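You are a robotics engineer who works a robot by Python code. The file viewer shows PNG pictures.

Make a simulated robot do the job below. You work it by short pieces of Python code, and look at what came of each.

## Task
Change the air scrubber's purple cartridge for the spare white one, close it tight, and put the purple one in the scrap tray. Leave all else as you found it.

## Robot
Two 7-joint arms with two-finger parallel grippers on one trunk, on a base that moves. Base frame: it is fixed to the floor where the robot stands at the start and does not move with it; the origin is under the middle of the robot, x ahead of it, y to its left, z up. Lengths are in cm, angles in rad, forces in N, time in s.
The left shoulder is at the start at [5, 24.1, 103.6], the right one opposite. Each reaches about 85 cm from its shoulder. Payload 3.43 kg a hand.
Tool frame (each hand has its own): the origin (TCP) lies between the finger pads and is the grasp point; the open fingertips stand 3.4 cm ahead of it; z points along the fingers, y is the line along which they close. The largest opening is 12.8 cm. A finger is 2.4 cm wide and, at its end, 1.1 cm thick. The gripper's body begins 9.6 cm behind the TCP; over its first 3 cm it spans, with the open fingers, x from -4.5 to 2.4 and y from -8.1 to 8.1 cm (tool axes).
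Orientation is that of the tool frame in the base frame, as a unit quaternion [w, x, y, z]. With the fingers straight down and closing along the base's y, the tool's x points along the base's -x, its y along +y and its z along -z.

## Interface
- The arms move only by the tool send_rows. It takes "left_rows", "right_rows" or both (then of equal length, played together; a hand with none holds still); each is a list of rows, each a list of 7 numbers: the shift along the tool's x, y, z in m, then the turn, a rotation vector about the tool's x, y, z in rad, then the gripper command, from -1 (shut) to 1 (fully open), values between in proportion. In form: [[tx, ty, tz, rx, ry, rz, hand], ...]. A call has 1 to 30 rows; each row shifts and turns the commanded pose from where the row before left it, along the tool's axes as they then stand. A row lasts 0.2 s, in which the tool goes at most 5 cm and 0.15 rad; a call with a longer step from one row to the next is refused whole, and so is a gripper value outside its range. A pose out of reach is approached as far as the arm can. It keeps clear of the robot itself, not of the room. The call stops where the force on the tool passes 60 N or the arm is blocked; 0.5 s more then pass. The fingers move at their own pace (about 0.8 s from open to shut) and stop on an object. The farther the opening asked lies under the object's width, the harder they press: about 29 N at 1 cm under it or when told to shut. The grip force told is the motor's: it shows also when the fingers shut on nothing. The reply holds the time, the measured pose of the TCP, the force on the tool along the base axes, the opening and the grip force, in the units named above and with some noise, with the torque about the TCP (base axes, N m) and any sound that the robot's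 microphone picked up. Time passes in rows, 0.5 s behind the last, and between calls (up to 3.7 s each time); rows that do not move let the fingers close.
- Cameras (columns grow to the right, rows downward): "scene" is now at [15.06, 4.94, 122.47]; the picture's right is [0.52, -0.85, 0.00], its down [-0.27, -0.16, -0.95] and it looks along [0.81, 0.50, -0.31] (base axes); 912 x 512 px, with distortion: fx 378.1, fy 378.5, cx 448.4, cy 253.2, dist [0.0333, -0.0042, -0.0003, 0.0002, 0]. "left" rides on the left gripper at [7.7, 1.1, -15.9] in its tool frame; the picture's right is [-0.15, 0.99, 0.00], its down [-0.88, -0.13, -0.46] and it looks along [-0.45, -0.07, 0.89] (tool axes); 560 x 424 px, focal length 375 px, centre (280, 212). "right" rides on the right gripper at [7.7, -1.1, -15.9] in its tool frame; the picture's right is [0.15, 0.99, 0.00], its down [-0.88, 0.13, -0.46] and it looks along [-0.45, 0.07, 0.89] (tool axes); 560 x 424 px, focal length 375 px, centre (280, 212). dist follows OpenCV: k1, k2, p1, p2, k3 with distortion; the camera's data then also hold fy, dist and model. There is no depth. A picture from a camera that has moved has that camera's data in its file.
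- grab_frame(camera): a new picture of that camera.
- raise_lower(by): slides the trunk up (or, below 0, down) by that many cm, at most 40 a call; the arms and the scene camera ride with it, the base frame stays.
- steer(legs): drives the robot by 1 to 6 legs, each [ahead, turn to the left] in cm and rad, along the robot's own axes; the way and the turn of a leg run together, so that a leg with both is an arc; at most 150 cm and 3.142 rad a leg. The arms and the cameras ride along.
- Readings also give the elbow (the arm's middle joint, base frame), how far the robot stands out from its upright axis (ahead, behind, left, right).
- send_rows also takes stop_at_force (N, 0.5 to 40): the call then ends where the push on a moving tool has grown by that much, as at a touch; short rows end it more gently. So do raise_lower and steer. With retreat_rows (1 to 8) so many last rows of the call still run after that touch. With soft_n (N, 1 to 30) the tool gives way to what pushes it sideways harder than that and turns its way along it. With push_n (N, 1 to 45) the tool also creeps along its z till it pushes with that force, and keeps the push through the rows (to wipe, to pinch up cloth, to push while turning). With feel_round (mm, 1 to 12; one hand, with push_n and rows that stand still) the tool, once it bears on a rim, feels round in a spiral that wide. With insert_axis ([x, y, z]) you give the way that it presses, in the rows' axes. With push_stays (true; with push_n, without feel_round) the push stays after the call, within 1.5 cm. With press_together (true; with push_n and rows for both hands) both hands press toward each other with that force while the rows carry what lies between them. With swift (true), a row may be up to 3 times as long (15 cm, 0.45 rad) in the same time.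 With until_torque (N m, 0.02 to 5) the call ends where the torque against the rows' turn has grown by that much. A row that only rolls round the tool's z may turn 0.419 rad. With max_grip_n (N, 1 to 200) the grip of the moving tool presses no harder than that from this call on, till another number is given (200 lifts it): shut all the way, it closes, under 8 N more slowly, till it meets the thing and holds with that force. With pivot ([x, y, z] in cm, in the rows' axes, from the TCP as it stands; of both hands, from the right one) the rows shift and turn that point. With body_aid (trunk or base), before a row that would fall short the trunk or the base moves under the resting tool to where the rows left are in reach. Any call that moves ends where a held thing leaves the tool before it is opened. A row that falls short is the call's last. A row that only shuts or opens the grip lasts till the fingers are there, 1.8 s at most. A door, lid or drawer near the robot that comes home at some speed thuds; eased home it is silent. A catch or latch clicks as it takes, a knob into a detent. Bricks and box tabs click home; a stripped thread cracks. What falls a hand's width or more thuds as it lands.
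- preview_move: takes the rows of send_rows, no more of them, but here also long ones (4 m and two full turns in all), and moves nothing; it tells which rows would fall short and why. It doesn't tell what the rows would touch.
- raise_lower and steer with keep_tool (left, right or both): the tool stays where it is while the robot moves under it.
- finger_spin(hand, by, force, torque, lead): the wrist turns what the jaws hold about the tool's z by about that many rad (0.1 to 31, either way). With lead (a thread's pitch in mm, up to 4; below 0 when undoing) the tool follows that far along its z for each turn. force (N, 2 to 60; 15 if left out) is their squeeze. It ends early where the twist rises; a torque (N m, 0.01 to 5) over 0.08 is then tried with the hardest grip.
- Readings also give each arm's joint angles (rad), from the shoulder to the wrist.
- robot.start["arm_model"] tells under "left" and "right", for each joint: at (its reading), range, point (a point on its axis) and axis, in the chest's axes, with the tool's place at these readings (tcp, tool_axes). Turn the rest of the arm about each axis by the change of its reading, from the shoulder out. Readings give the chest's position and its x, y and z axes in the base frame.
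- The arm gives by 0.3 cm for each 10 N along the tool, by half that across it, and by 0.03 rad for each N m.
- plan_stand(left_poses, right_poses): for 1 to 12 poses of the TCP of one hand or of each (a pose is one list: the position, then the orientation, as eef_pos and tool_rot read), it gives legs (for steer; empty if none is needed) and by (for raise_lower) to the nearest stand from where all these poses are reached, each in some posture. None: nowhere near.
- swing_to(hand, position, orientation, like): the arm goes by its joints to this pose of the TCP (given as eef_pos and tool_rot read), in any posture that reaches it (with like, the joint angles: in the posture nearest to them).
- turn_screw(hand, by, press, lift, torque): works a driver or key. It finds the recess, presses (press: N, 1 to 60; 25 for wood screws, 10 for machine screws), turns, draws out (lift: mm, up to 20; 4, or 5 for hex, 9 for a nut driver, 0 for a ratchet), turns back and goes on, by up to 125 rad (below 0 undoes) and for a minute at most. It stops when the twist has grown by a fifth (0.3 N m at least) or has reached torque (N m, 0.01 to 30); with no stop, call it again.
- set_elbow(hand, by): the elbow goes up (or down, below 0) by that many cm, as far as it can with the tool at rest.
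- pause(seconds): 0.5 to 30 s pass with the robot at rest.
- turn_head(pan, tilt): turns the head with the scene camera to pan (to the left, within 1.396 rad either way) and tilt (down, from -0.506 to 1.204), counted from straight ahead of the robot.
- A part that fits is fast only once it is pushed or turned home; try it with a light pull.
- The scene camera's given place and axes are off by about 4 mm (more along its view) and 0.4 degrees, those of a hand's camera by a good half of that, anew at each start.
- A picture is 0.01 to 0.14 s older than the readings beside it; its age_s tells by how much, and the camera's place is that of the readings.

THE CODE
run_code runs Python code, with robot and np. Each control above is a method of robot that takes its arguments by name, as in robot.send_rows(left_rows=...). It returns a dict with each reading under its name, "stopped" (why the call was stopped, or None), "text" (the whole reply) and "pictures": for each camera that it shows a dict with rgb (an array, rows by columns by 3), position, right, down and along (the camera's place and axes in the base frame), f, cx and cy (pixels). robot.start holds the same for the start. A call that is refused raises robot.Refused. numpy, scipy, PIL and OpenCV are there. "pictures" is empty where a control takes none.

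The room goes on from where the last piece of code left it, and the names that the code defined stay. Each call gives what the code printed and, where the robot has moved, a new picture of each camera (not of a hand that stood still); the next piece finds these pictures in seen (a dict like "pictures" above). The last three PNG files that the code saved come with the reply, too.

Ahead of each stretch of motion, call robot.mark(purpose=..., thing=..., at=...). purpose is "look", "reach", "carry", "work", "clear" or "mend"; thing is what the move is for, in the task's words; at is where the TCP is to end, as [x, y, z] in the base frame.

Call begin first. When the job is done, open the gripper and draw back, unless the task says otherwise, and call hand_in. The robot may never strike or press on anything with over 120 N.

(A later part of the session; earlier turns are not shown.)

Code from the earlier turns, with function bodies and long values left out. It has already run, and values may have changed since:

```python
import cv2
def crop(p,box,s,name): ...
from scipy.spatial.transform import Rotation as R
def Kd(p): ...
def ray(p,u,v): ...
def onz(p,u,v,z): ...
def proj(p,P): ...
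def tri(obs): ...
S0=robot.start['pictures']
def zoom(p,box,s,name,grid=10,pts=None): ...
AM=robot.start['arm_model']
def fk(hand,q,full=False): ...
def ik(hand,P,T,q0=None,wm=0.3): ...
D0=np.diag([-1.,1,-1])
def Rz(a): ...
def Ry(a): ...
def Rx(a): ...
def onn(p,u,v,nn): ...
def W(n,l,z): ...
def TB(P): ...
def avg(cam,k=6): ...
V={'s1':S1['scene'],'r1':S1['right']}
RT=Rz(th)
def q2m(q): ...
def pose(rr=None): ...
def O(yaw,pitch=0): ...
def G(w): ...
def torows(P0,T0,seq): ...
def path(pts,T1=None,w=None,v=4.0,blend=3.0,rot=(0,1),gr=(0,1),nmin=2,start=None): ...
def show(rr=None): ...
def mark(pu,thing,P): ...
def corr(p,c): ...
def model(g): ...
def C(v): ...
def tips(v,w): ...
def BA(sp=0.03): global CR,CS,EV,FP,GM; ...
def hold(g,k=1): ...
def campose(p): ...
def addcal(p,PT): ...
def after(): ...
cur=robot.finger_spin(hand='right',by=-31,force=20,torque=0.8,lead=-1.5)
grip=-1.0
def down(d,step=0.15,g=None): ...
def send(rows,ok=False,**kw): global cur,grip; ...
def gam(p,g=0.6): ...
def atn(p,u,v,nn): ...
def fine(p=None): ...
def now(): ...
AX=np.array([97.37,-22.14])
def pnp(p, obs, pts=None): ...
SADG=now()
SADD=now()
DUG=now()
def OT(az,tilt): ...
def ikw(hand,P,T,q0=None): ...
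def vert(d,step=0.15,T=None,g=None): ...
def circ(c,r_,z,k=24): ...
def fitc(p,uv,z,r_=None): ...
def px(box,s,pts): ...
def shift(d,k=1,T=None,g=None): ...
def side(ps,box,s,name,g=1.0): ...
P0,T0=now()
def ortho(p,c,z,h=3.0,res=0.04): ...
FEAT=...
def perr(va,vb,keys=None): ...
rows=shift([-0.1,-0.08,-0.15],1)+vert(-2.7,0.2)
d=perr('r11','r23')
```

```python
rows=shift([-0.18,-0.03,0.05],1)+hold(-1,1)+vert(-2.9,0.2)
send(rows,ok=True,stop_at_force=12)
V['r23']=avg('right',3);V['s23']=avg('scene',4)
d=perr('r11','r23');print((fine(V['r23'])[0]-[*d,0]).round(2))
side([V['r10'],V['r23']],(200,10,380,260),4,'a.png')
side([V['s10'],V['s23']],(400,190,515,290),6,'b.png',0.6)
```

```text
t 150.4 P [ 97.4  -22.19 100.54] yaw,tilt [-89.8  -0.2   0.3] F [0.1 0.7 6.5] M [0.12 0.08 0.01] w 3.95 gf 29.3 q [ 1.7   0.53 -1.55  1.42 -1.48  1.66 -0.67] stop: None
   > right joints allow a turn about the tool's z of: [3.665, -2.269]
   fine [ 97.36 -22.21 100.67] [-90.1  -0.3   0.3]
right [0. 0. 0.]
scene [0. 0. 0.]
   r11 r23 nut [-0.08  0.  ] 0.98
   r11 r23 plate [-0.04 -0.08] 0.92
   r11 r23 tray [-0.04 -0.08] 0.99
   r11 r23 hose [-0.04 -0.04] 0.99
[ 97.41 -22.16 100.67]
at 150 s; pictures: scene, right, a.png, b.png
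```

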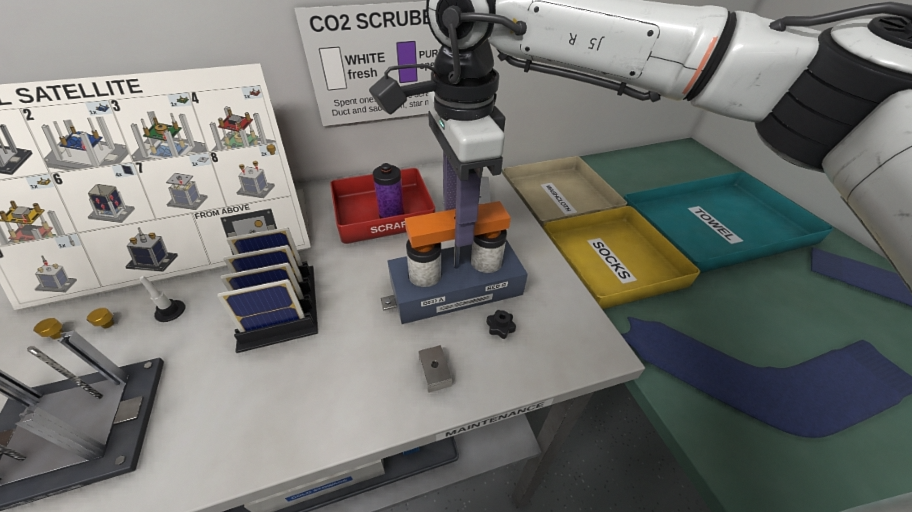

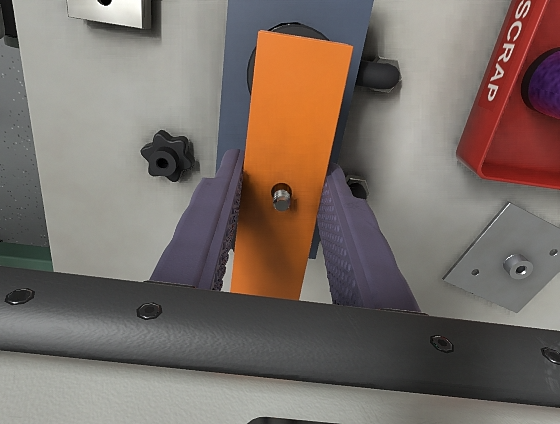

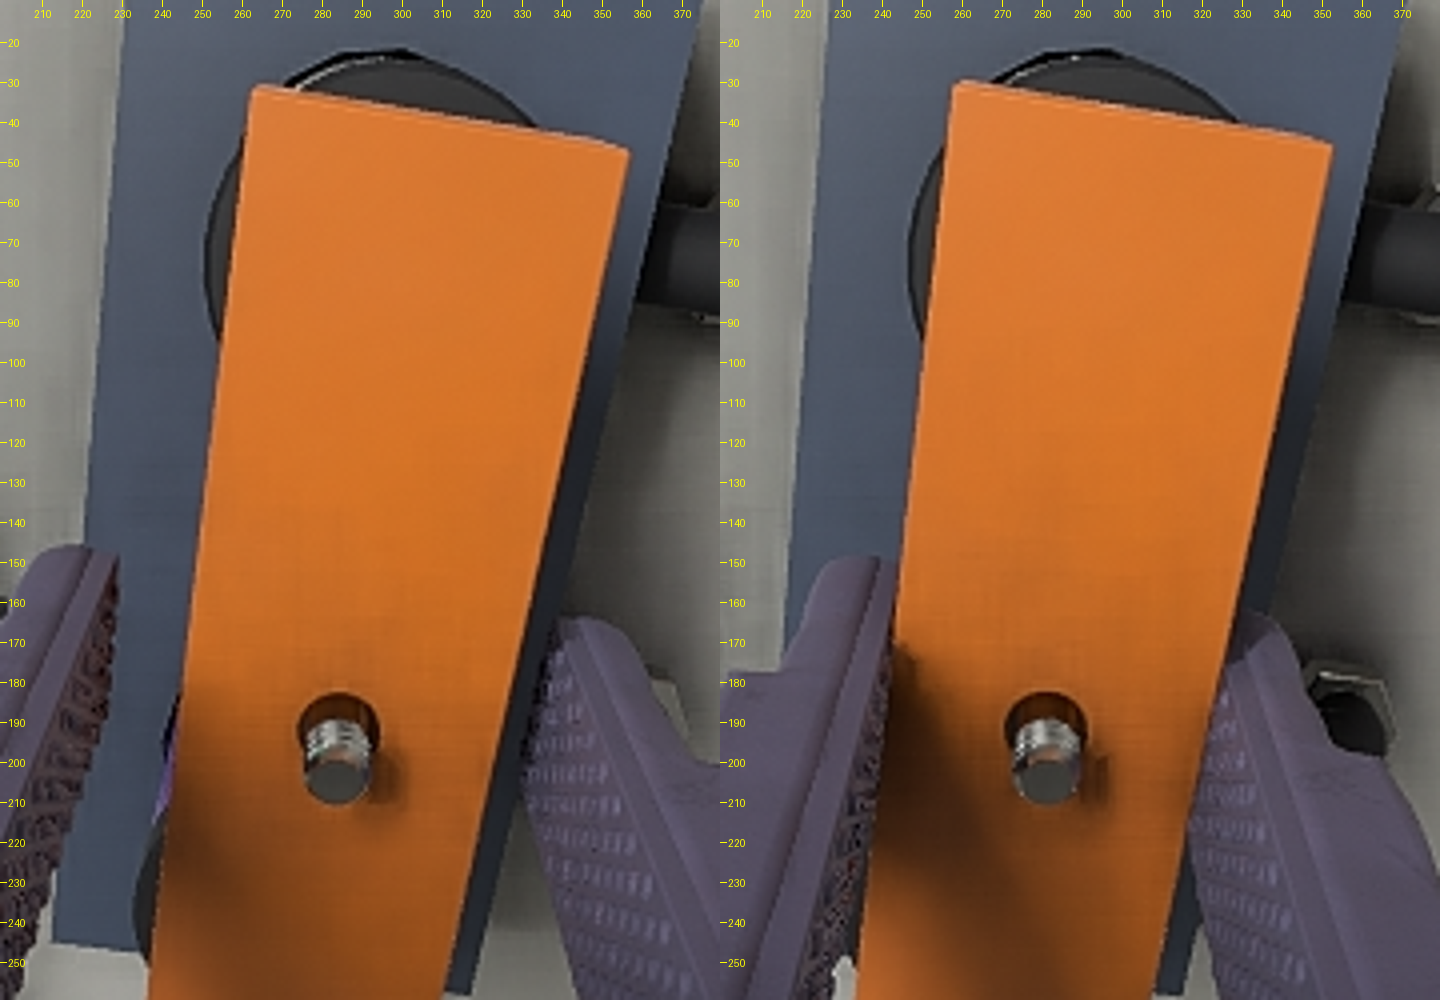

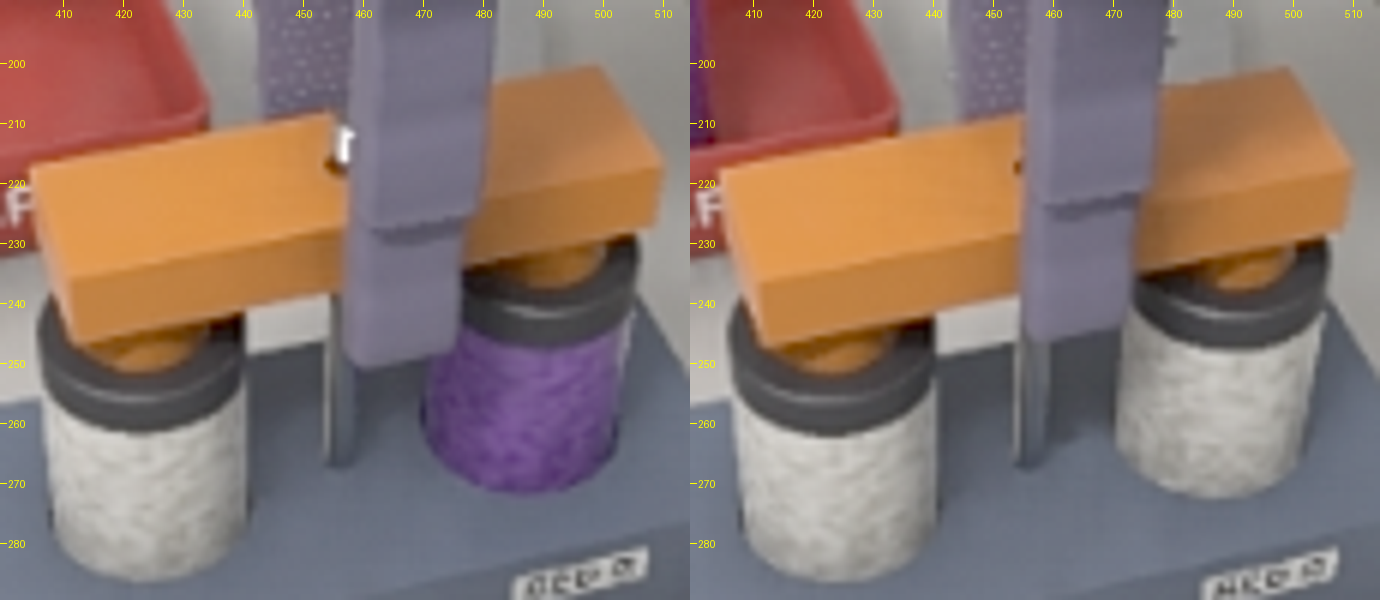

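```python
mark('clear','duct',(*AX,107))
send(hold(G(6.0)))
mark('reach','saddle',SADD[0])
P0,T0=now()
rows=path([(*P0[:2],108),(*SADD[0][:2],105),SADD[0]+[0,0,0.1]],O(-89.8),w=7.0,v=4.2,blend=3.5,gr=(0.2,0.6),start=(P0,T0))
send(rows)
V['r24']=avg('right',3);V['s24']=avg('scene',4)
side([V['r9'],V['r24']],(200,100,380,260),4,'a.png')
```

```text
t 152.0 P [ 97.4  -22.19 100.54] yaw,tilt [-89.8  -0.2   0.3] F [-0.7 -0.5  0. ] M [-0.    0.01  0.02] w 5.95 gf 0.1 q [ 1.7   0.53 -1.55  1.42 -1.48  1.66 -0.67] stop: None
   > left_mean force: [0.16, -0.09, 0.11]
   > right_mean force: [-0.09, 0.18, 0.09]
   > right joints allow a turn about the tool's z of: [3.665, -2.269]
   fine [ 97.37 -22.22 100.67] [-90.1  -0.3   0.3]
t 154.9 P [ 83.73 -14.95  88.7 ] yaw,tilt [-89.5  -0.   -0.3] F [ 0.8 -0.1  0.3] M [-0.01  0.03  0.  ] w 7.05 gf 0.2 q [ 1.52  0.51 -1.69  1.92 -1.66  1.45 -0.15] stop: None
   > right joints allow a turn about the tool's z of: [3.142, -2.793]
   fine [ 83.75 -15.    88.68] [-89.5   0.2  -0.1]
right [0. 0. 0.]
scene [0. 0. 0.]
at 155 s; pictures: scene, right, a.png
```

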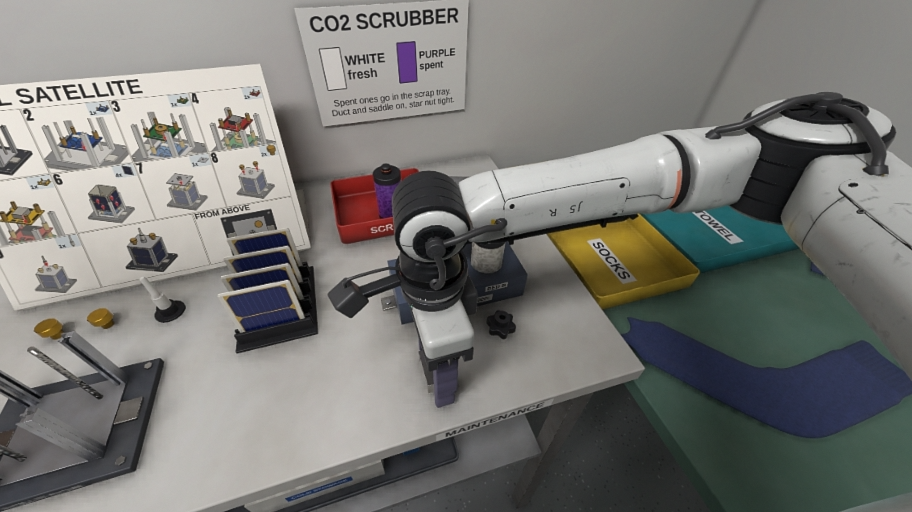

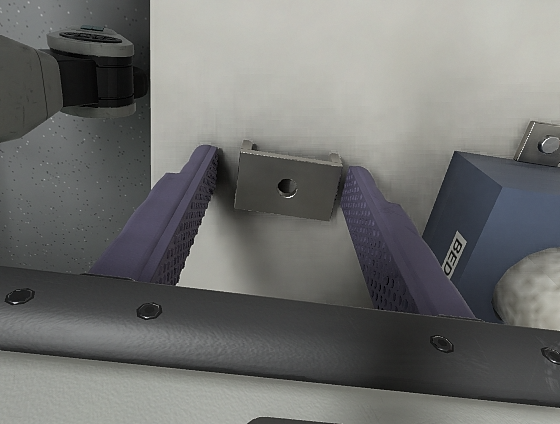

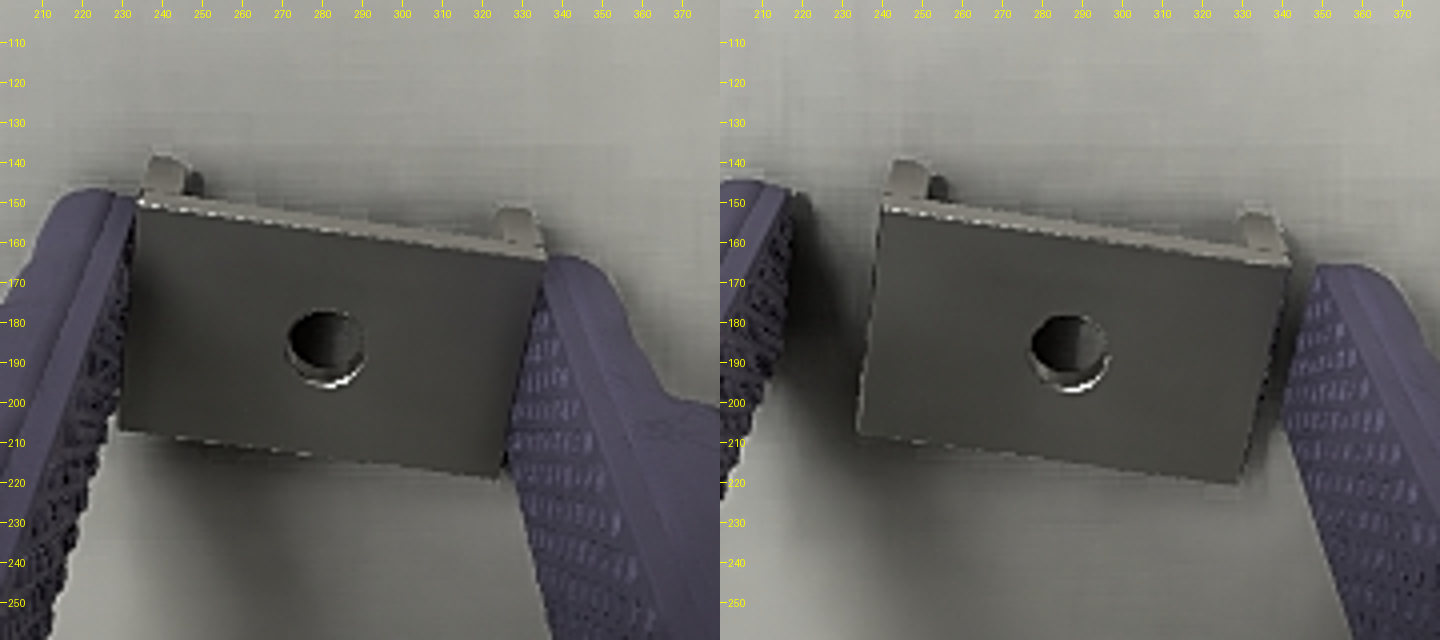

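```python
send(shift([0.22,0,0.03],1,g=G(6.2))+hold(-1))
mark('carry','saddle',SADG[0])
P0,T0=now()
rows=path([(*P0[:2],106),(*AX,108.8),(*AX,104.1)],O(-89.8),v=3.3,blend=3,start=(P0,T0))
send(rows)
V['r25']=avg('right',3);V['s25']=avg('scene',4)
for v in ('r8','r25'):
    d=perr('r11',v);print((fine(V[v])[0]-[*d,0]).round(2))
side([V['r8'],V['r25']],(200,10,380,290),4,'a.png')
```

```text
t 156.1 P [ 84.14 -14.9   88.78] yaw,tilt [-89.3  -0.   -0.3] F [-0.1 -1.  -0.8] M [ 0.   -0.01  0.02] w 5.17 gf 29.0 q [ 1.52  0.51 -1.69  1.92 -1.66  1.45 -0.16] stop: None
   > right joints allow a turn about the tool's z of: [3.142, -2.793]
   fine [ 84.19 -15.1   88.77] [-89.4   0.1  -0.1]
t 159.2 P [ 97.46 -22.08 104.11] yaw,tilt [-89.8   0.1  -0.2] F [-0.1  0.6 -1.1] M [-0.01 -0.05 -0.01] w 5.17 gf 29.0 q [ 1.74  0.51 -1.52  1.38 -1.45  1.74 -0.68] stop: None
   > right joints allow a turn about the tool's z of: [3.665, -2.269]
   fine [ 97.51 -22.17 104.13] [-89.9   0.1  -0.1]
right [0. 0. 0.]
scene [0. 0. 0.]
   r11 r8 nut [-0.08 -0.12] 0.98
   r11 r8 plate [-0.04 -0.16] 0.94
   r11 r8 tray [-0.04 -0.12] 0.99
   r11 r8 hose [-0.04 -0.12] 0.99
[ 97.43 -22.12 102.05]
   r11 r25 nut [ 0.04 -0.04] 0.98
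   r11 r25 plate [0.12 0.  ] 0.89
   r11 r25 tray [0.12 0.  ] 0.96
   r11 r25 hose [0.08 0.04] 0.98
[ 97.42 -22.17 104.13]
at 159 s; pictures: scene, right, a.png
```

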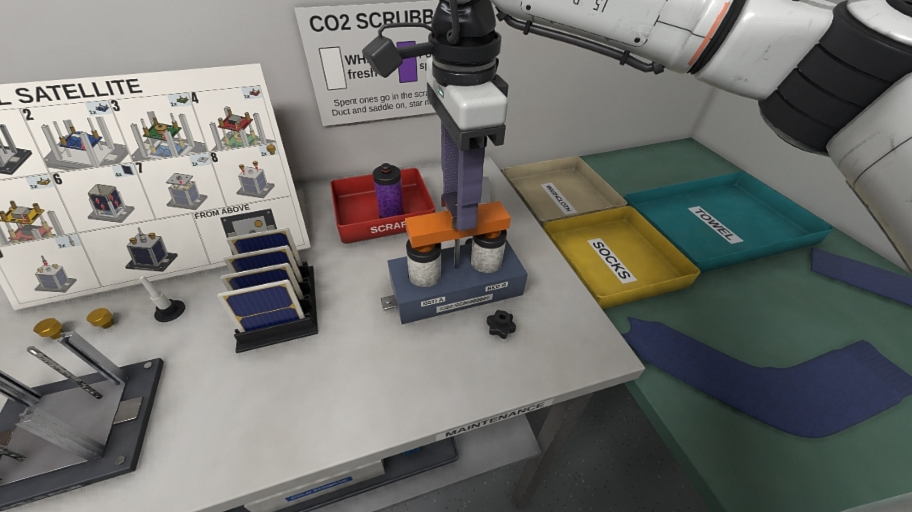

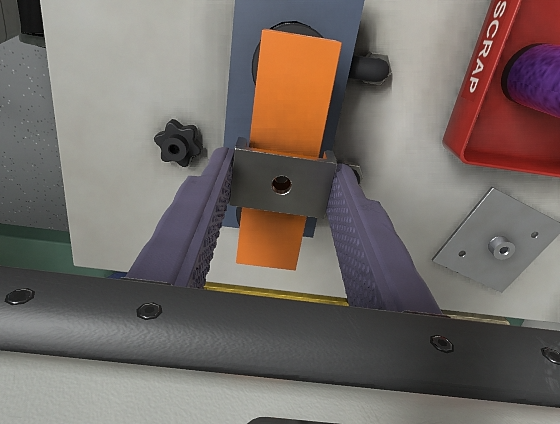

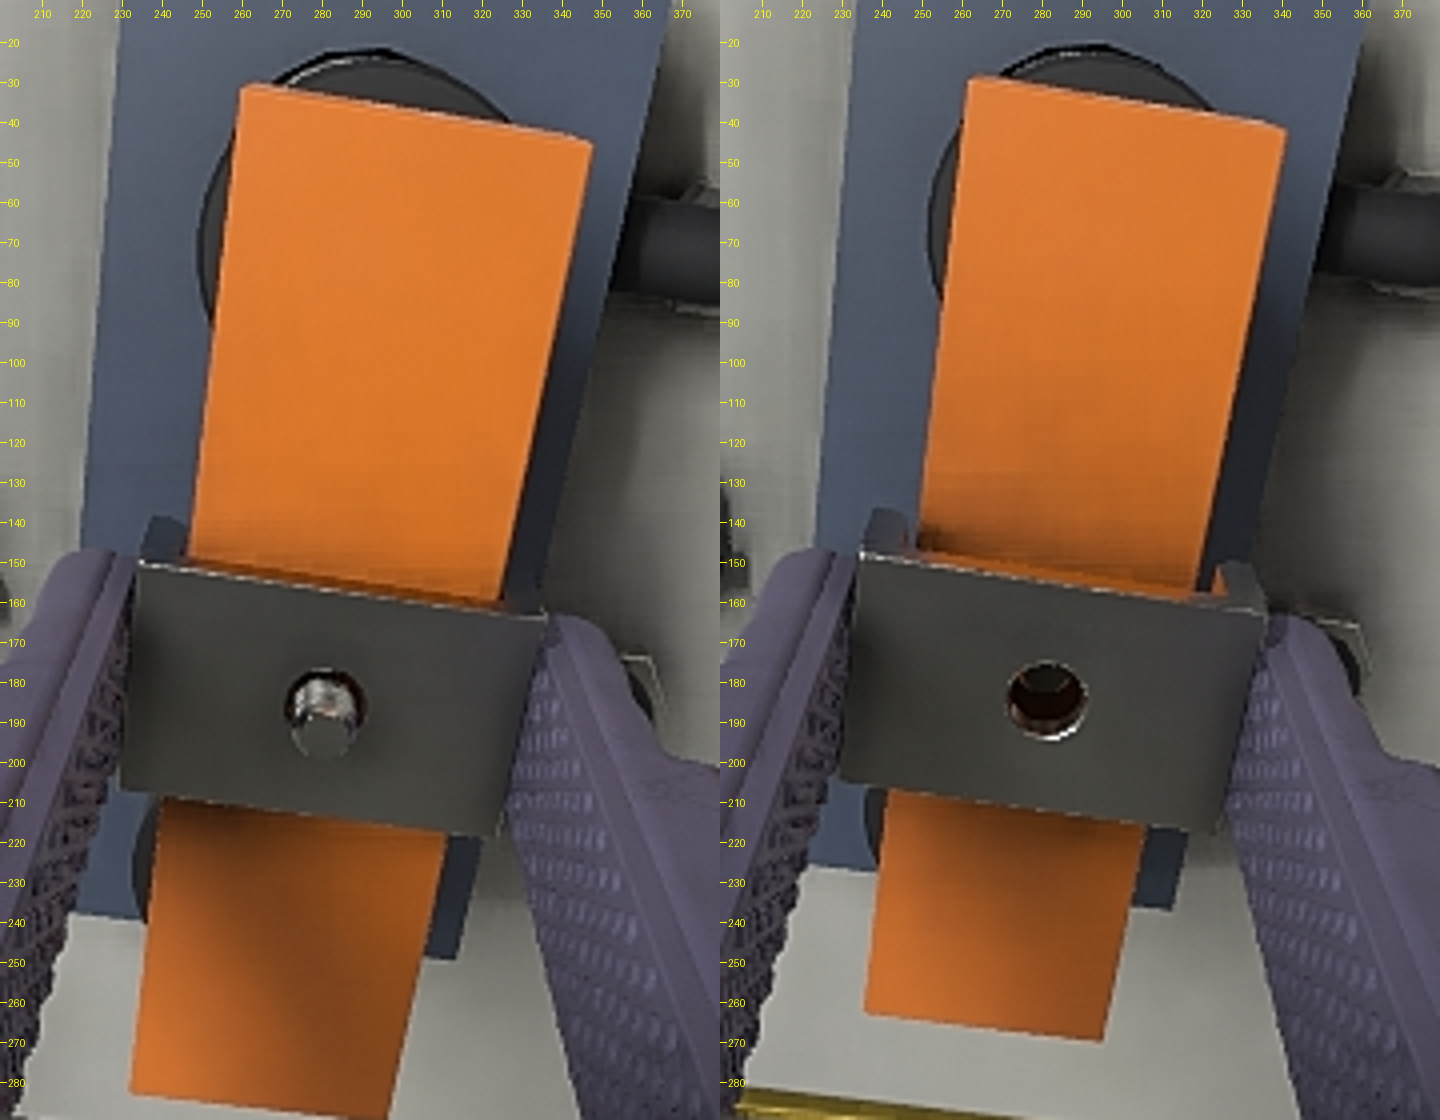

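```python
rows=shift([-0.03,-0.05,-0.25],1)+vert(-2.2,0.2)
send(rows,ok=True,stop_at_force=8)
V['r26']=avg('right',3);V['s26']=avg('scene',4)
d=perr('r11','r26');print((fine(V['r26'])[0]-[*d,0]).round(2))
side([V['r8'],V['r26']],(200,10,380,290),4,'a.png')
```

```text
t 162.4 P [ 97.36 -22.11 102.01] yaw,tilt [-89.8   0.1  -0.2] F [-0.8 -0.4  1.4] M [-0.04 -0.01 -0.01] w 5.17 gf 29.5 q [ 1.71  0.52 -1.53  1.4  -1.47  1.7  -0.67] stop: stopped in row 12 (right hand): the force on the tool changed by as much as was asked; the commanded pose now lies on the row's line, as far along as the tool got
   > right joints allow a turn about the tool's z of: [3.665, -2.269]
   > stopped in row 12 (right hand): the force on the tool changed by as much as was asked; the commanded pose now lies on the row's line, as far along as the tool got
   fine [ 97.33 -22.18 102.11] [-89.9   0.   -0. ]
right [0. 0. 0.]
scene [0. 0. 0.]
   r11 r26 nut [-0.08 -0.08] 0.97
   r11 r26 plate [ 0.04 -0.12] 0.95
   r11 r26 tray [ 0.04 -0.08] 0.98
   r11 r26 hose [ 0.   -0.08] 0.99
[ 97.33 -22.09 102.11]
at 162 s; pictures: scene, right, a.png
```

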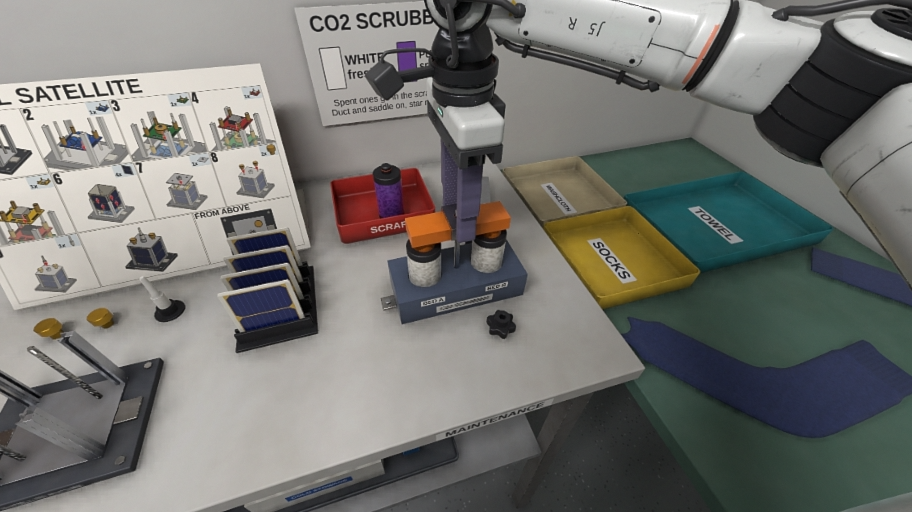

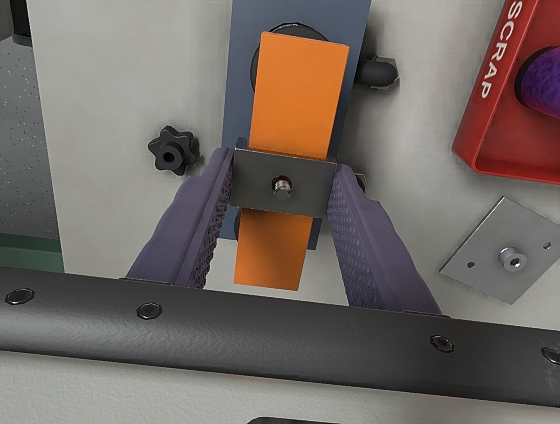

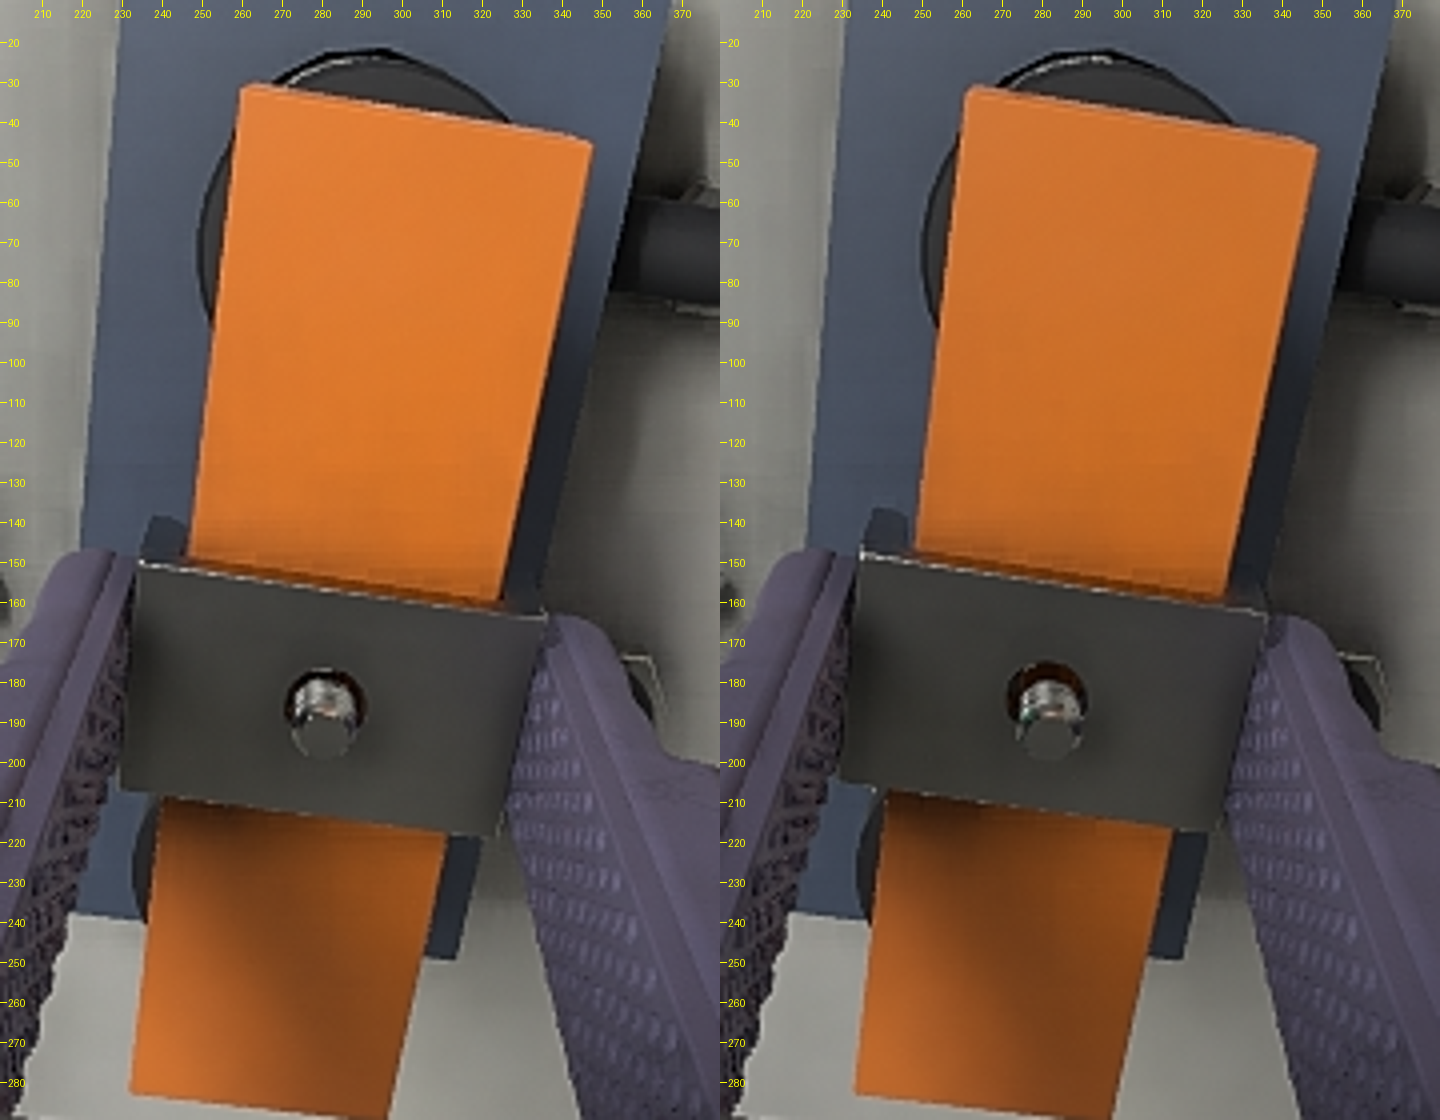

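```python
NU=np.array([88.29,-26.29])
def TL(az,tilt,flip):return Rz(np.radians(az))@Ry(-tilt)@Rz(np.pi*flip)@D0
print(cur['left_joint angles'],TB(cur['left_eef_pos']))
rng=np.random.default_rng(0)
def multi(hand,P,T,k=14):
    rg=np.array(AM[hand]['range']);out=[]
    for i in range(k):
        q0=cur[hand+'_joint angles'] if i==0 else rng.uniform(rg[:,0],rg[:,1])
        q,e,mg=ikw(hand,P,T,q0)
        if e<0.1 and not any(np.abs(q-o[0]).max()<0.3 for o in out):out.append((q,mg,i))
    return sorted(out,key=lambda o:-o[1])
for az in (-39.5,-69.5):
  for tilt in (0.25,0.45,0.65):
    for flip in (0,1):
        T=TL(az,tilt,flip);P=np.array([*NU,87])-2.6*T[:,2]
        o=multi('left',P,T,10);print(az,tilt,flip,[(a.round(2).tolist(),round(b,2),i) for a,b,i in o[:3]])
zoom(gam(V['r19']),(105,60,205,160),8,'a.png');zoom(gam(V['r16']),(280,5,380,105),8,'b.png')
```

```text
[-0.466, 2.316, 0.75, 1.538, 2.224, -1.712, 0.459] [ 87.37205368  28.01795738 118.54      ]
-39.5 0.25 0 [([1.45, -0.27, -1.61, 1.21, 1.29, -1.34, 0.81], np.float64(0.13), 1), ([1.49, -0.27, -1.66, 1.21, -1.8, 1.3, -2.32], np.float64(0.13), 7)]
-39.5 0.25 1 [([1.46, -0.27, -1.62, 1.21, 1.3, -1.34, -2.33], np.float64(0.13), 9), ([1.48, -0.27, -1.65, 1.21, -1.81, 1.32, 0.82], np.float64(0.13), 2)]
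-39.5 0.45 0 [([1.49, -0.16, -1.72, 1.47, -2.02, 1.18, -2.09], np.float64(0.24), 2)]
-39.5 0.45 1 [([1.46, -0.16, -1.69, 1.47, -2.06, 1.21, 1.03], np.float64(0.25), 1)]
-39.5 0.65 0 [([1.24, -0.06, -1.59, 1.66, 0.67, -1.27, 1.1], np.float64(0.34), 1), ([1.49, -0.09, -1.81, 1.66, -2.32, 1.1, -1.84], np.float64(0.31), 2)]
-39.5 0.65 1 [([1.32, -0.06, -1.66, 1.66, 0.73, -1.22, -1.97], np.float64(0.34), 7), ([1.45, -0.08, -1.78, 1.66, -2.34, 1.13, 1.27], np.float64(0.32), 2)]
-69.5 0.25 0 []
-69.5 0.25 1 [([1.47, -0.22, -1.62, 1.18, -1.7, 1.26, 0.19], np.float64(0.18), 6)]
-69.5 0.45 0 [([1.32, -0.05, -1.51, 1.43, 1.19, -1.17, 0.27], np.float64(0.35), 3), ([1.54, -0.07, -1.77, 1.43, -1.72, 0.94, -2.8], np.float64(0.2), 5), ([2.11, -0.4, -2.44, 1.43, -0.52, 0.33, 3.0], np.float64(0.0), 8)]
-69.5 0.45 1 [([1.41, -0.05, -1.62, 1.43, -1.86, 1.08, 0.3], np.float64(0.35), 7), ([1.52, -0.06, -1.74, 1.43, 1.4, -0.97, -2.81], np.float64(0.19), 8), ([0.75, -0.29, -0.86, 1.43, 0.52, -1.65, 3.0], np.float64(0.0), 4)]
-69.5 0.65 0 [([1.17, 0.08, -1.45, 1.6, 0.99, -1.04, 0.29], np.float64(0.48), 4), ([1.61, 0.03, -1.93, 1.6, -1.89, 0.62, -2.58], np.float64(0.43), 8), ([0.65, -0.15, -0.87, 1.6, -2.58, 1.46, 3.0], np.float64(0.0), 2)]
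-69.5 0.65 1 [([1.34, 0.09, -1.63, 1.6, -2.04, 0.88, 0.4], np.float64(0.49), 1), ([0.56, -0.23, -0.77, 1.6, 0.46, -1.52, 2.89], np.float64(0.11), 2), ([2.1, -0.34, -2.49, 1.6, 2.72, 0.01, 2.86], np.float64(0.06), 8)]
at 162 s; pictures: a.png, b.png
```

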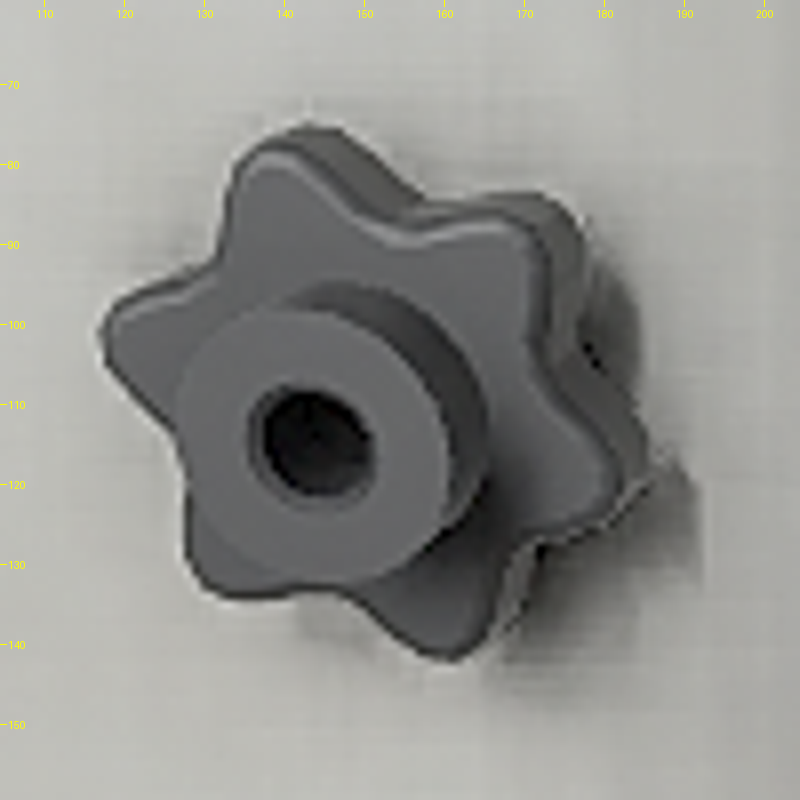

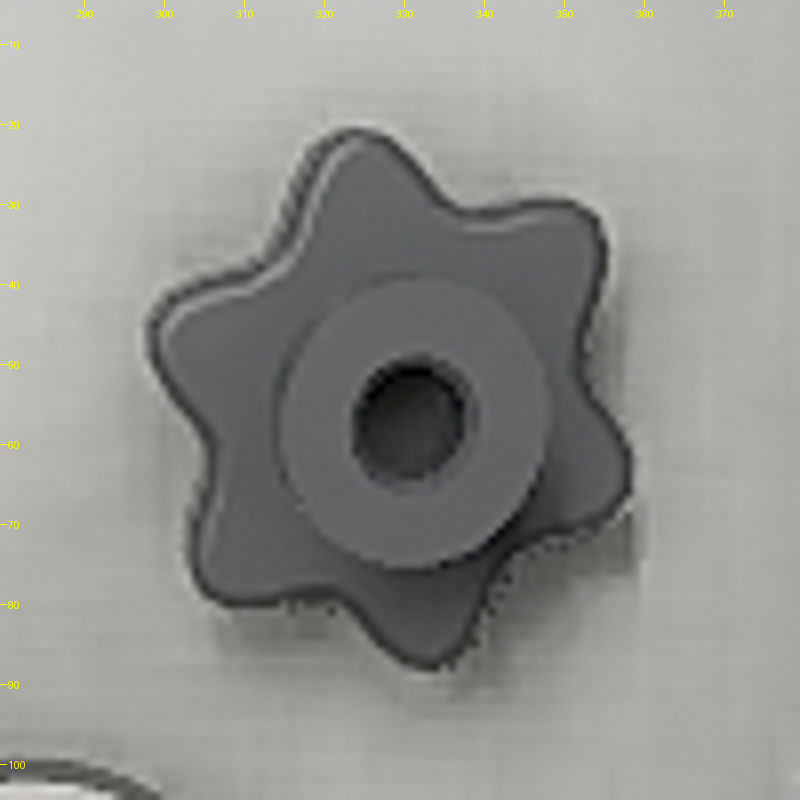

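```python
X,e=tri([(C('r19'),143.8,114.8),(C('r16'),330.8,57.1),(C('r6'),242.9,70.8),(C('s6'),501.6,316.5)]);print('hole',X.round(2),e)
lob19=px((105,60),8,[(265,147),(537,228),(622,485),(455,660),(195,585),(98,345)])
lob16=px((280,5),8,[(355,136),(597,217),(630,472),(437,668),(207,590),(157,332)])
LB=[]
for a,b in zip(lob19,lob16):
    Y,e=tri([(C('r19'),*a),(C('r16'),*b)]);LB.append(Y);print(Y.round(2),e)
for v,lb in (('r19',lob19),('r16',lob16)):
    Q=np.array([onz(C(v),*a,86.5) for a in lb]);d=Q-Q.mean(0);print(Q.mean(0).round(2),((np.degrees(np.arctan2(d[:,1],d[:,0]))+30)%60-30).round(1))
AZ=-40;AL=0.3
TLP=TL(AZ,AL,0)
# lower finger corner just above the star, hub axis through the pad
tipc=np.array([*NU,86.55+1.2*np.sin(AL)])+0.45*np.array([np.cos(np.radians(AZ)),np.sin(np.radians(AZ)),0])
PLP=tipc-3.4*TLP[:,2];print('pick',PLP.round(2))
# nut frame in the left tool: top-face centre and its outward normal
nt=TLP.T@(np.array([*NU,85.2])-PLP);nm=TLP.T@np.array([0,0,-1.]);print(nt.round(2),nm.round(2))
H=np.array([82,-13,106.])
TLH=Rz(AL/2)@Rx(-np.pi/2)@D0;PLH=H-TLH@nt
TRH=Rz(-AL/2)@Rx(np.pi/2)@O(-90);print((TLH@nm).round(3),TRH[:,2].round(3));PRH=H-1.0*TRH[:,2]
PPRE=np.array([82,-18,113.])
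def chain(hand,poses,q,k=5):
    for (Pa,Ta),(Pb,Tb) in zip(poses[:-1],poses[1:]):
        rv=R.from_matrix(Ta.T@Tb).as_rotvec()
        for t in np.linspace(0,1,k+1)[1:]:
            q,e,mg=ikw(hand,Pa+(Pb-Pa)*t,Ta@R.from_rotvec(rv*t).as_matrix(),q)
            if t in (0.4,1) or e>0.1:print('  ',hand,round(t,1),q.round(2),round(e,2),round(mg,2))
qpre,e,mg=ikw('left',PPRE,TLP,[1.45,-0.27,-1.61,1.21,1.29,-1.34,0.81]);print(qpre.round(2),e,mg)
chain('left',[(PPRE,TLP),(PLP,TLP),(PLP+[-2,2,10],TLP),(PLH,TLH)],qpre)
PRW=np.array([84,-47,108.]);TRW=Rx(np.pi/4)@O(-90)
chain('right',[now(),(PRW,TRW),(PRH,TRH),(np.array([*AX,109]),O(25))],cur['right_joint angles'])
qa=np.array(cur['left_joint angles'])
for t in np.linspace(0,1,11):
    P,T,pts=fk('left',qa+(qpre-qa)*t,True);print((P+[44.3,-6.8,117.5]).round(0),(pts[3]+[44.3,-6.8,117.5]).round(0))
```

```text
hole [ 88.28 -26.25  87.74] [array([-0.4,  0.9]), array([-0.2, -0.3]), array([-0.2,  0.6]), array([-0.3,  0.3])]
[ 87.56 -24.23  86.47] [array([0.3, 0.7]), array([-0.1, -0.7])]
[ 89.71 -24.55  86.34] [array([0.2, 0.4]), array([-0.1, -0.5])]
[ 90.46 -26.51  86.41] [array([-0.1, -0.3]), array([0.1, 0.3])]
[ 89.11 -28.29  86.5 ] [array([0.2, 0.4]), array([-0.1, -0.4])]
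[ 86.95 -27.9   86.68] [array([0.2, 0.6]), array([-0.1, -0.6])]
[ 86.19 -25.96  86.63] [array([0. , 0.1]), array([-0. , -0.1])]
[ 88.31 -26.22  86.5 ] [ -9.5  -9.5  -7.3  -9.  -10.4  -6.4]
[ 88.33 -26.26  86.5 ] [-9.1 -8.9 -5.9 -9.  -8.6 -7.8]
pick [ 87.87 -25.93  90.15]
[0.93 0.   4.9 ] [0.3  0.   0.96]
[-0.149 -0.989 -0.   ] [ 0.149  0.989 -0.   ]
[ 2.12  0.03 -1.54  1.62  1.88 -1.41  0.91] 0.001399799601801247 0.4299937120039561
   left 0.4 [ 1.9  -0.07 -1.61  1.56  1.65 -1.33  0.95] 0.0 0.33
   left 1.0 [ 1.45 -0.24 -1.6   1.27  1.24 -1.33  0.84] 0.0 0.16
   left 0.4 [ 1.58 -0.21 -1.61  1.35  1.36 -1.34  0.89] 0.0 0.19
   left 1.0 [ 1.77 -0.17 -1.61  1.43  1.54 -1.34  0.92] 0.0 0.24
   left 0.4 [ 1.41  0.38 -1.33  1.91  1.47 -1.05  1.07] 0.0 0.61
   left 1.0 [ 0.24  0.45 -0.37  2.18  1.66 -0.92  0.77] 0.0 0.34
   right 0.4 [ 1.88  1.01 -1.7   1.66 -1.15  1.5  -0.91] 0.0 0.51
   right 1.0 [ 1.72  1.48 -1.51  1.47 -0.78  1.72 -1.43] 0.0 0.29
   right 0.4 [ 1.06  1.55 -1.04  1.85 -0.51  1.25 -1.4 ] 0.0 0.67
   right 1.0 [ 0.27  1.05 -0.49  2.18 -0.71  0.65 -1.32] 0.0 0.33
   right 0.4 [ 1.45  0.87 -1.36  1.54 -0.63  1.39 -1.87] 0.0 0.62
   right 1.0 [ 2.    0.47 -1.78  1.31 -1.2   1.66 -2.75] 0.0 0.25
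[ 88.  28. 118.] [ 61.  39. 137.]
[ 86.  36. 118.] [ 54.  44. 133.]
[ 84.  40. 115.] [ 51.  47. 127.]
[ 85.  39. 111.] [ 51.  48. 120.]
[ 88.  34. 108.] [ 54.  48. 114.]
[ 92.  25. 108.] [ 60.  46. 110.]
[ 94.  14. 110.] [ 67.  42. 110.]
[ 93.   2. 114.] [ 73.  36. 113.]
[ 89.  -8. 116.] [ 77.  30. 119.]
[ 84. -15. 115.] [ 78.  23. 127.]
[ 82. -18. 113.] [ 76.  16. 134.]
at 162 s; pictures: none, as the robot has not moved
```

```python
print('kit posts',onn(S0['scene'],263,268,86),onn(S0['scene'],275,259,88),onn(S0['scene'],282,253,95))
mark('clear','saddle',PRW)
send(hold(G(6.8)))
P0,T0=now()
rows=path([(*P0[:2],109.5),PRW],TRW,w=6.0,v=4.2,blend=3.5,rot=(0.2,1),gr=(0.3,0.7),start=(P0,T0))
print(robot.preview_move(right_rows=rows)['text'])
send(rows)
def m2q(T):
    x=R.from_matrix(RT@T).as_quat();return [float(x[3]),*map(float,x[:3])]
def lpose():return RT.T@np.array(cur['left_eef_pos']),RT.T@q2m(cur['left_tool_rot'])
def lshow():
    P,T=lpose();print('L t',cur['t'],'P',P.round(2),'z',T[:,2].round(3),'F',(RT.T@np.array(cur['left_wrist_force'])).round(1),'w',cur['left_grip_width'],'gf',cur['left_grasp_force'],'q',np.round(cur['left_joint angles'],2),'stop:',cur['stopped'],[ln for ln in cur['text'].split('\n') if 'heard' in ln or 'mean' in ln])
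AZ=-39;TLP=TL(AZ,AL,0);NU=np.array([88.3,-26.25])
PPRE=np.array([82,-18,114.])
mark('mend','star nut',PLP)
try:
    cur=robot.swing_to(hand='left',position=W(*PPRE).tolist(),orientation=m2q(TLP),like=[float(x) for x in qpre]);lshow()
except robot.Refused as ex:print('refused',ex)
```

```text
kit posts [86.  33.5 96.1] [88.  31.9 97.3] [95.  33.6 96.3]
t 162.9 P [ 97.36 -22.12 102.01] yaw,tilt [-89.8   0.1  -0.2] F [ 0.5 -0.5  0.4] M [-0.02  0.02  0.01] w 6.78 gf 0.0 q [ 1.71  0.52 -1.53  1.4  -1.47  1.7  -0.67] stop: None
   > left_mean force: [-0.17, 0.11, 0.02]
   > right_mean force: [-0.2, 0.31, 0.07]
   > right joints allow a turn about the tool's z of: [3.665, -2.269]
   fine [ 97.33 -22.19 102.11] [-89.9   0.1  -0. ]
every row is in reach
t 165.6 P [ 83.74 -47.1  108.15] yaw,tilt [-90.    0.   44.8] F [-0.4  0.6 -1.1] M [ 0.02 -0.03 -0.01] w 6.07 gf 0.1 q [ 1.47  1.48 -1.24  1.47 -0.81  1.74 -1.41] stop: None
   > right joints allow a turn about the tool's z of: [4.363, -1.571]
   fine [ 83.71 -47.   108.13] [-90.    0.1  44.8]
L t 171.0 P [ 81.99 -17.96 114.  ] z [ 0.229 -0.187 -0.955] F [ 0.1 -0.6  0.2] w 12.84 gf 0.1 q [ 2.1   0.02 -1.49  1.59  1.86 -1.46  0.93] stop: None []
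at 171 s; pictures: scene, right, left
```

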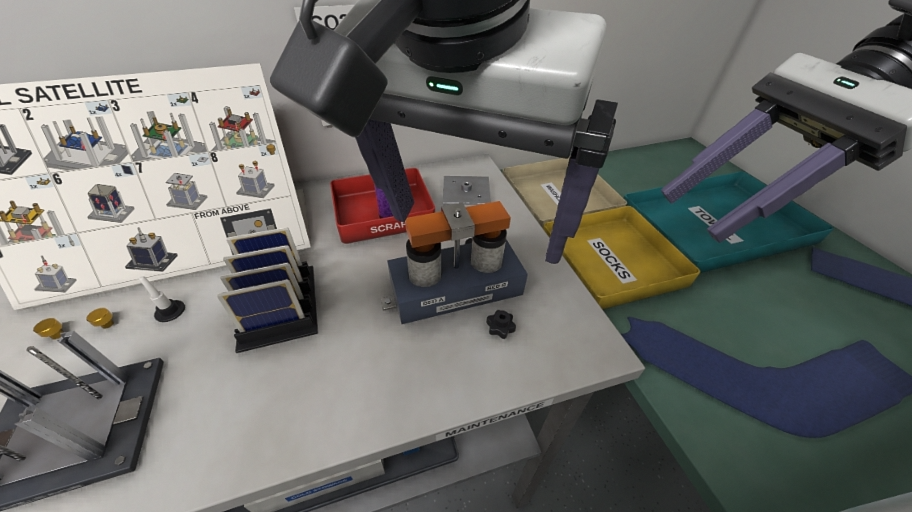

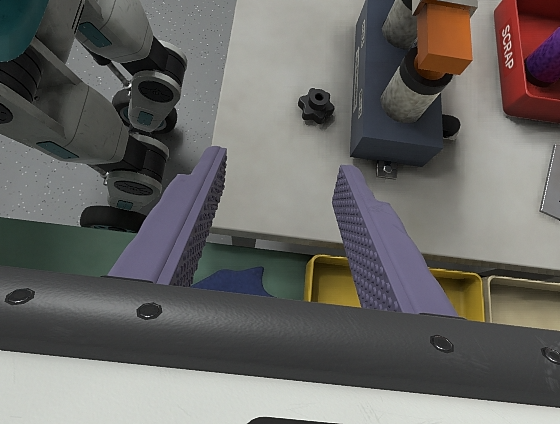

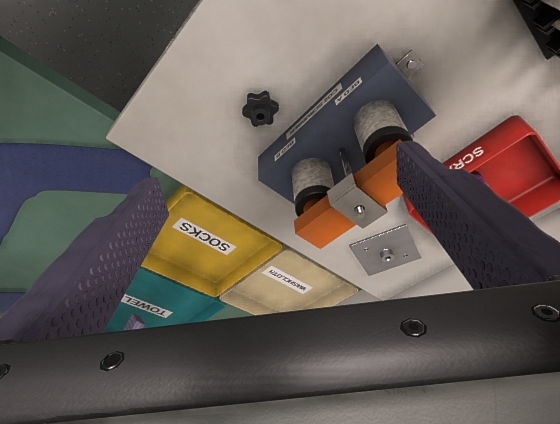

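```python
V['l27']=avg('left',3);LP27=lpose()
lgrip=1.0
def lpath(pts,T1=None,w=None,start=None,**kw):
    global grip
    g=grip;grip=lgrip
    try:return path(pts,T1,w,start=start or lpose(),**kw)
    finally:grip=g
def lsend(rows,ok=False,**kw):
    global cur,lgrip
    cur=robot.send_rows(left_rows=rows,**kw);lgrip=rows[-1][6];lshow()
    if cur['stopped'] and not ok:raise RuntimeError('stopped')
dd=np.array([np.cos(np.radians(AZ)),np.sin(np.radians(AZ)),0])
tipc=np.array([*NU,86.55+1.2*np.sin(AL)])+0.35*dd;PLP=tipc-3.4*TLP[:,2]
rows=lpath([PLP+[-1.5,0,11],PLP+[0,0,1.8]],TLP,w=3.8,v=3.5,blend=4,gr=(0,0.45))
print(robot.preview_move(left_rows=rows)['text'])
lsend(rows)
V['l28']=avg('left',3);V['r28']=avg('right',3);V['s28']=avg('scene',3);LP28=lpose()
def C(v):return corr(V[v],{'s':CS,'r':CR,'l':np.zeros(6)}[v[0]])
def ltips(PT,w):
    P,T=PT;return [P+T@[sx*1.2,sy*(w/2+t),3.4] for sx in(-1,1) for sy in (-1,1) for t in (0,1.1)]
pts=ltips(LP28,cur['left_grip_width'])+[(*NU,87.74)]
zoom(gam(V['l28']),(210,110,350,230),7,'a.png',pts=proj(C('l28'),pts))
zoom(gam(V['r28']),(270,50,370,140),9,'b.png',pts=proj(C('r28'),pts))
zoom(gam(V['s28']),(455,270,545,350),9,'c.png',pts=proj(C('s28'),pts))
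print(PLP)
```

```text
left [0. 0. 0.]
every row is in reach
L t 173.5 P [ 87.75 -25.74  91.77] z [ 0.232 -0.186 -0.955] F [-0.7 -0.  -0.4] w 3.83 gf 0.0 q [ 1.72 -0.27 -1.85  1.3   1.56 -1.12  0.91] stop: None []
left [0. 0. 0.]
right [0. 0. 0.]
scene [0. 0. 0.]
[ 87.79114915 -25.8379407   90.15276831]
at 173 s; pictures: scene, left, a.png, b.png, c.png
```

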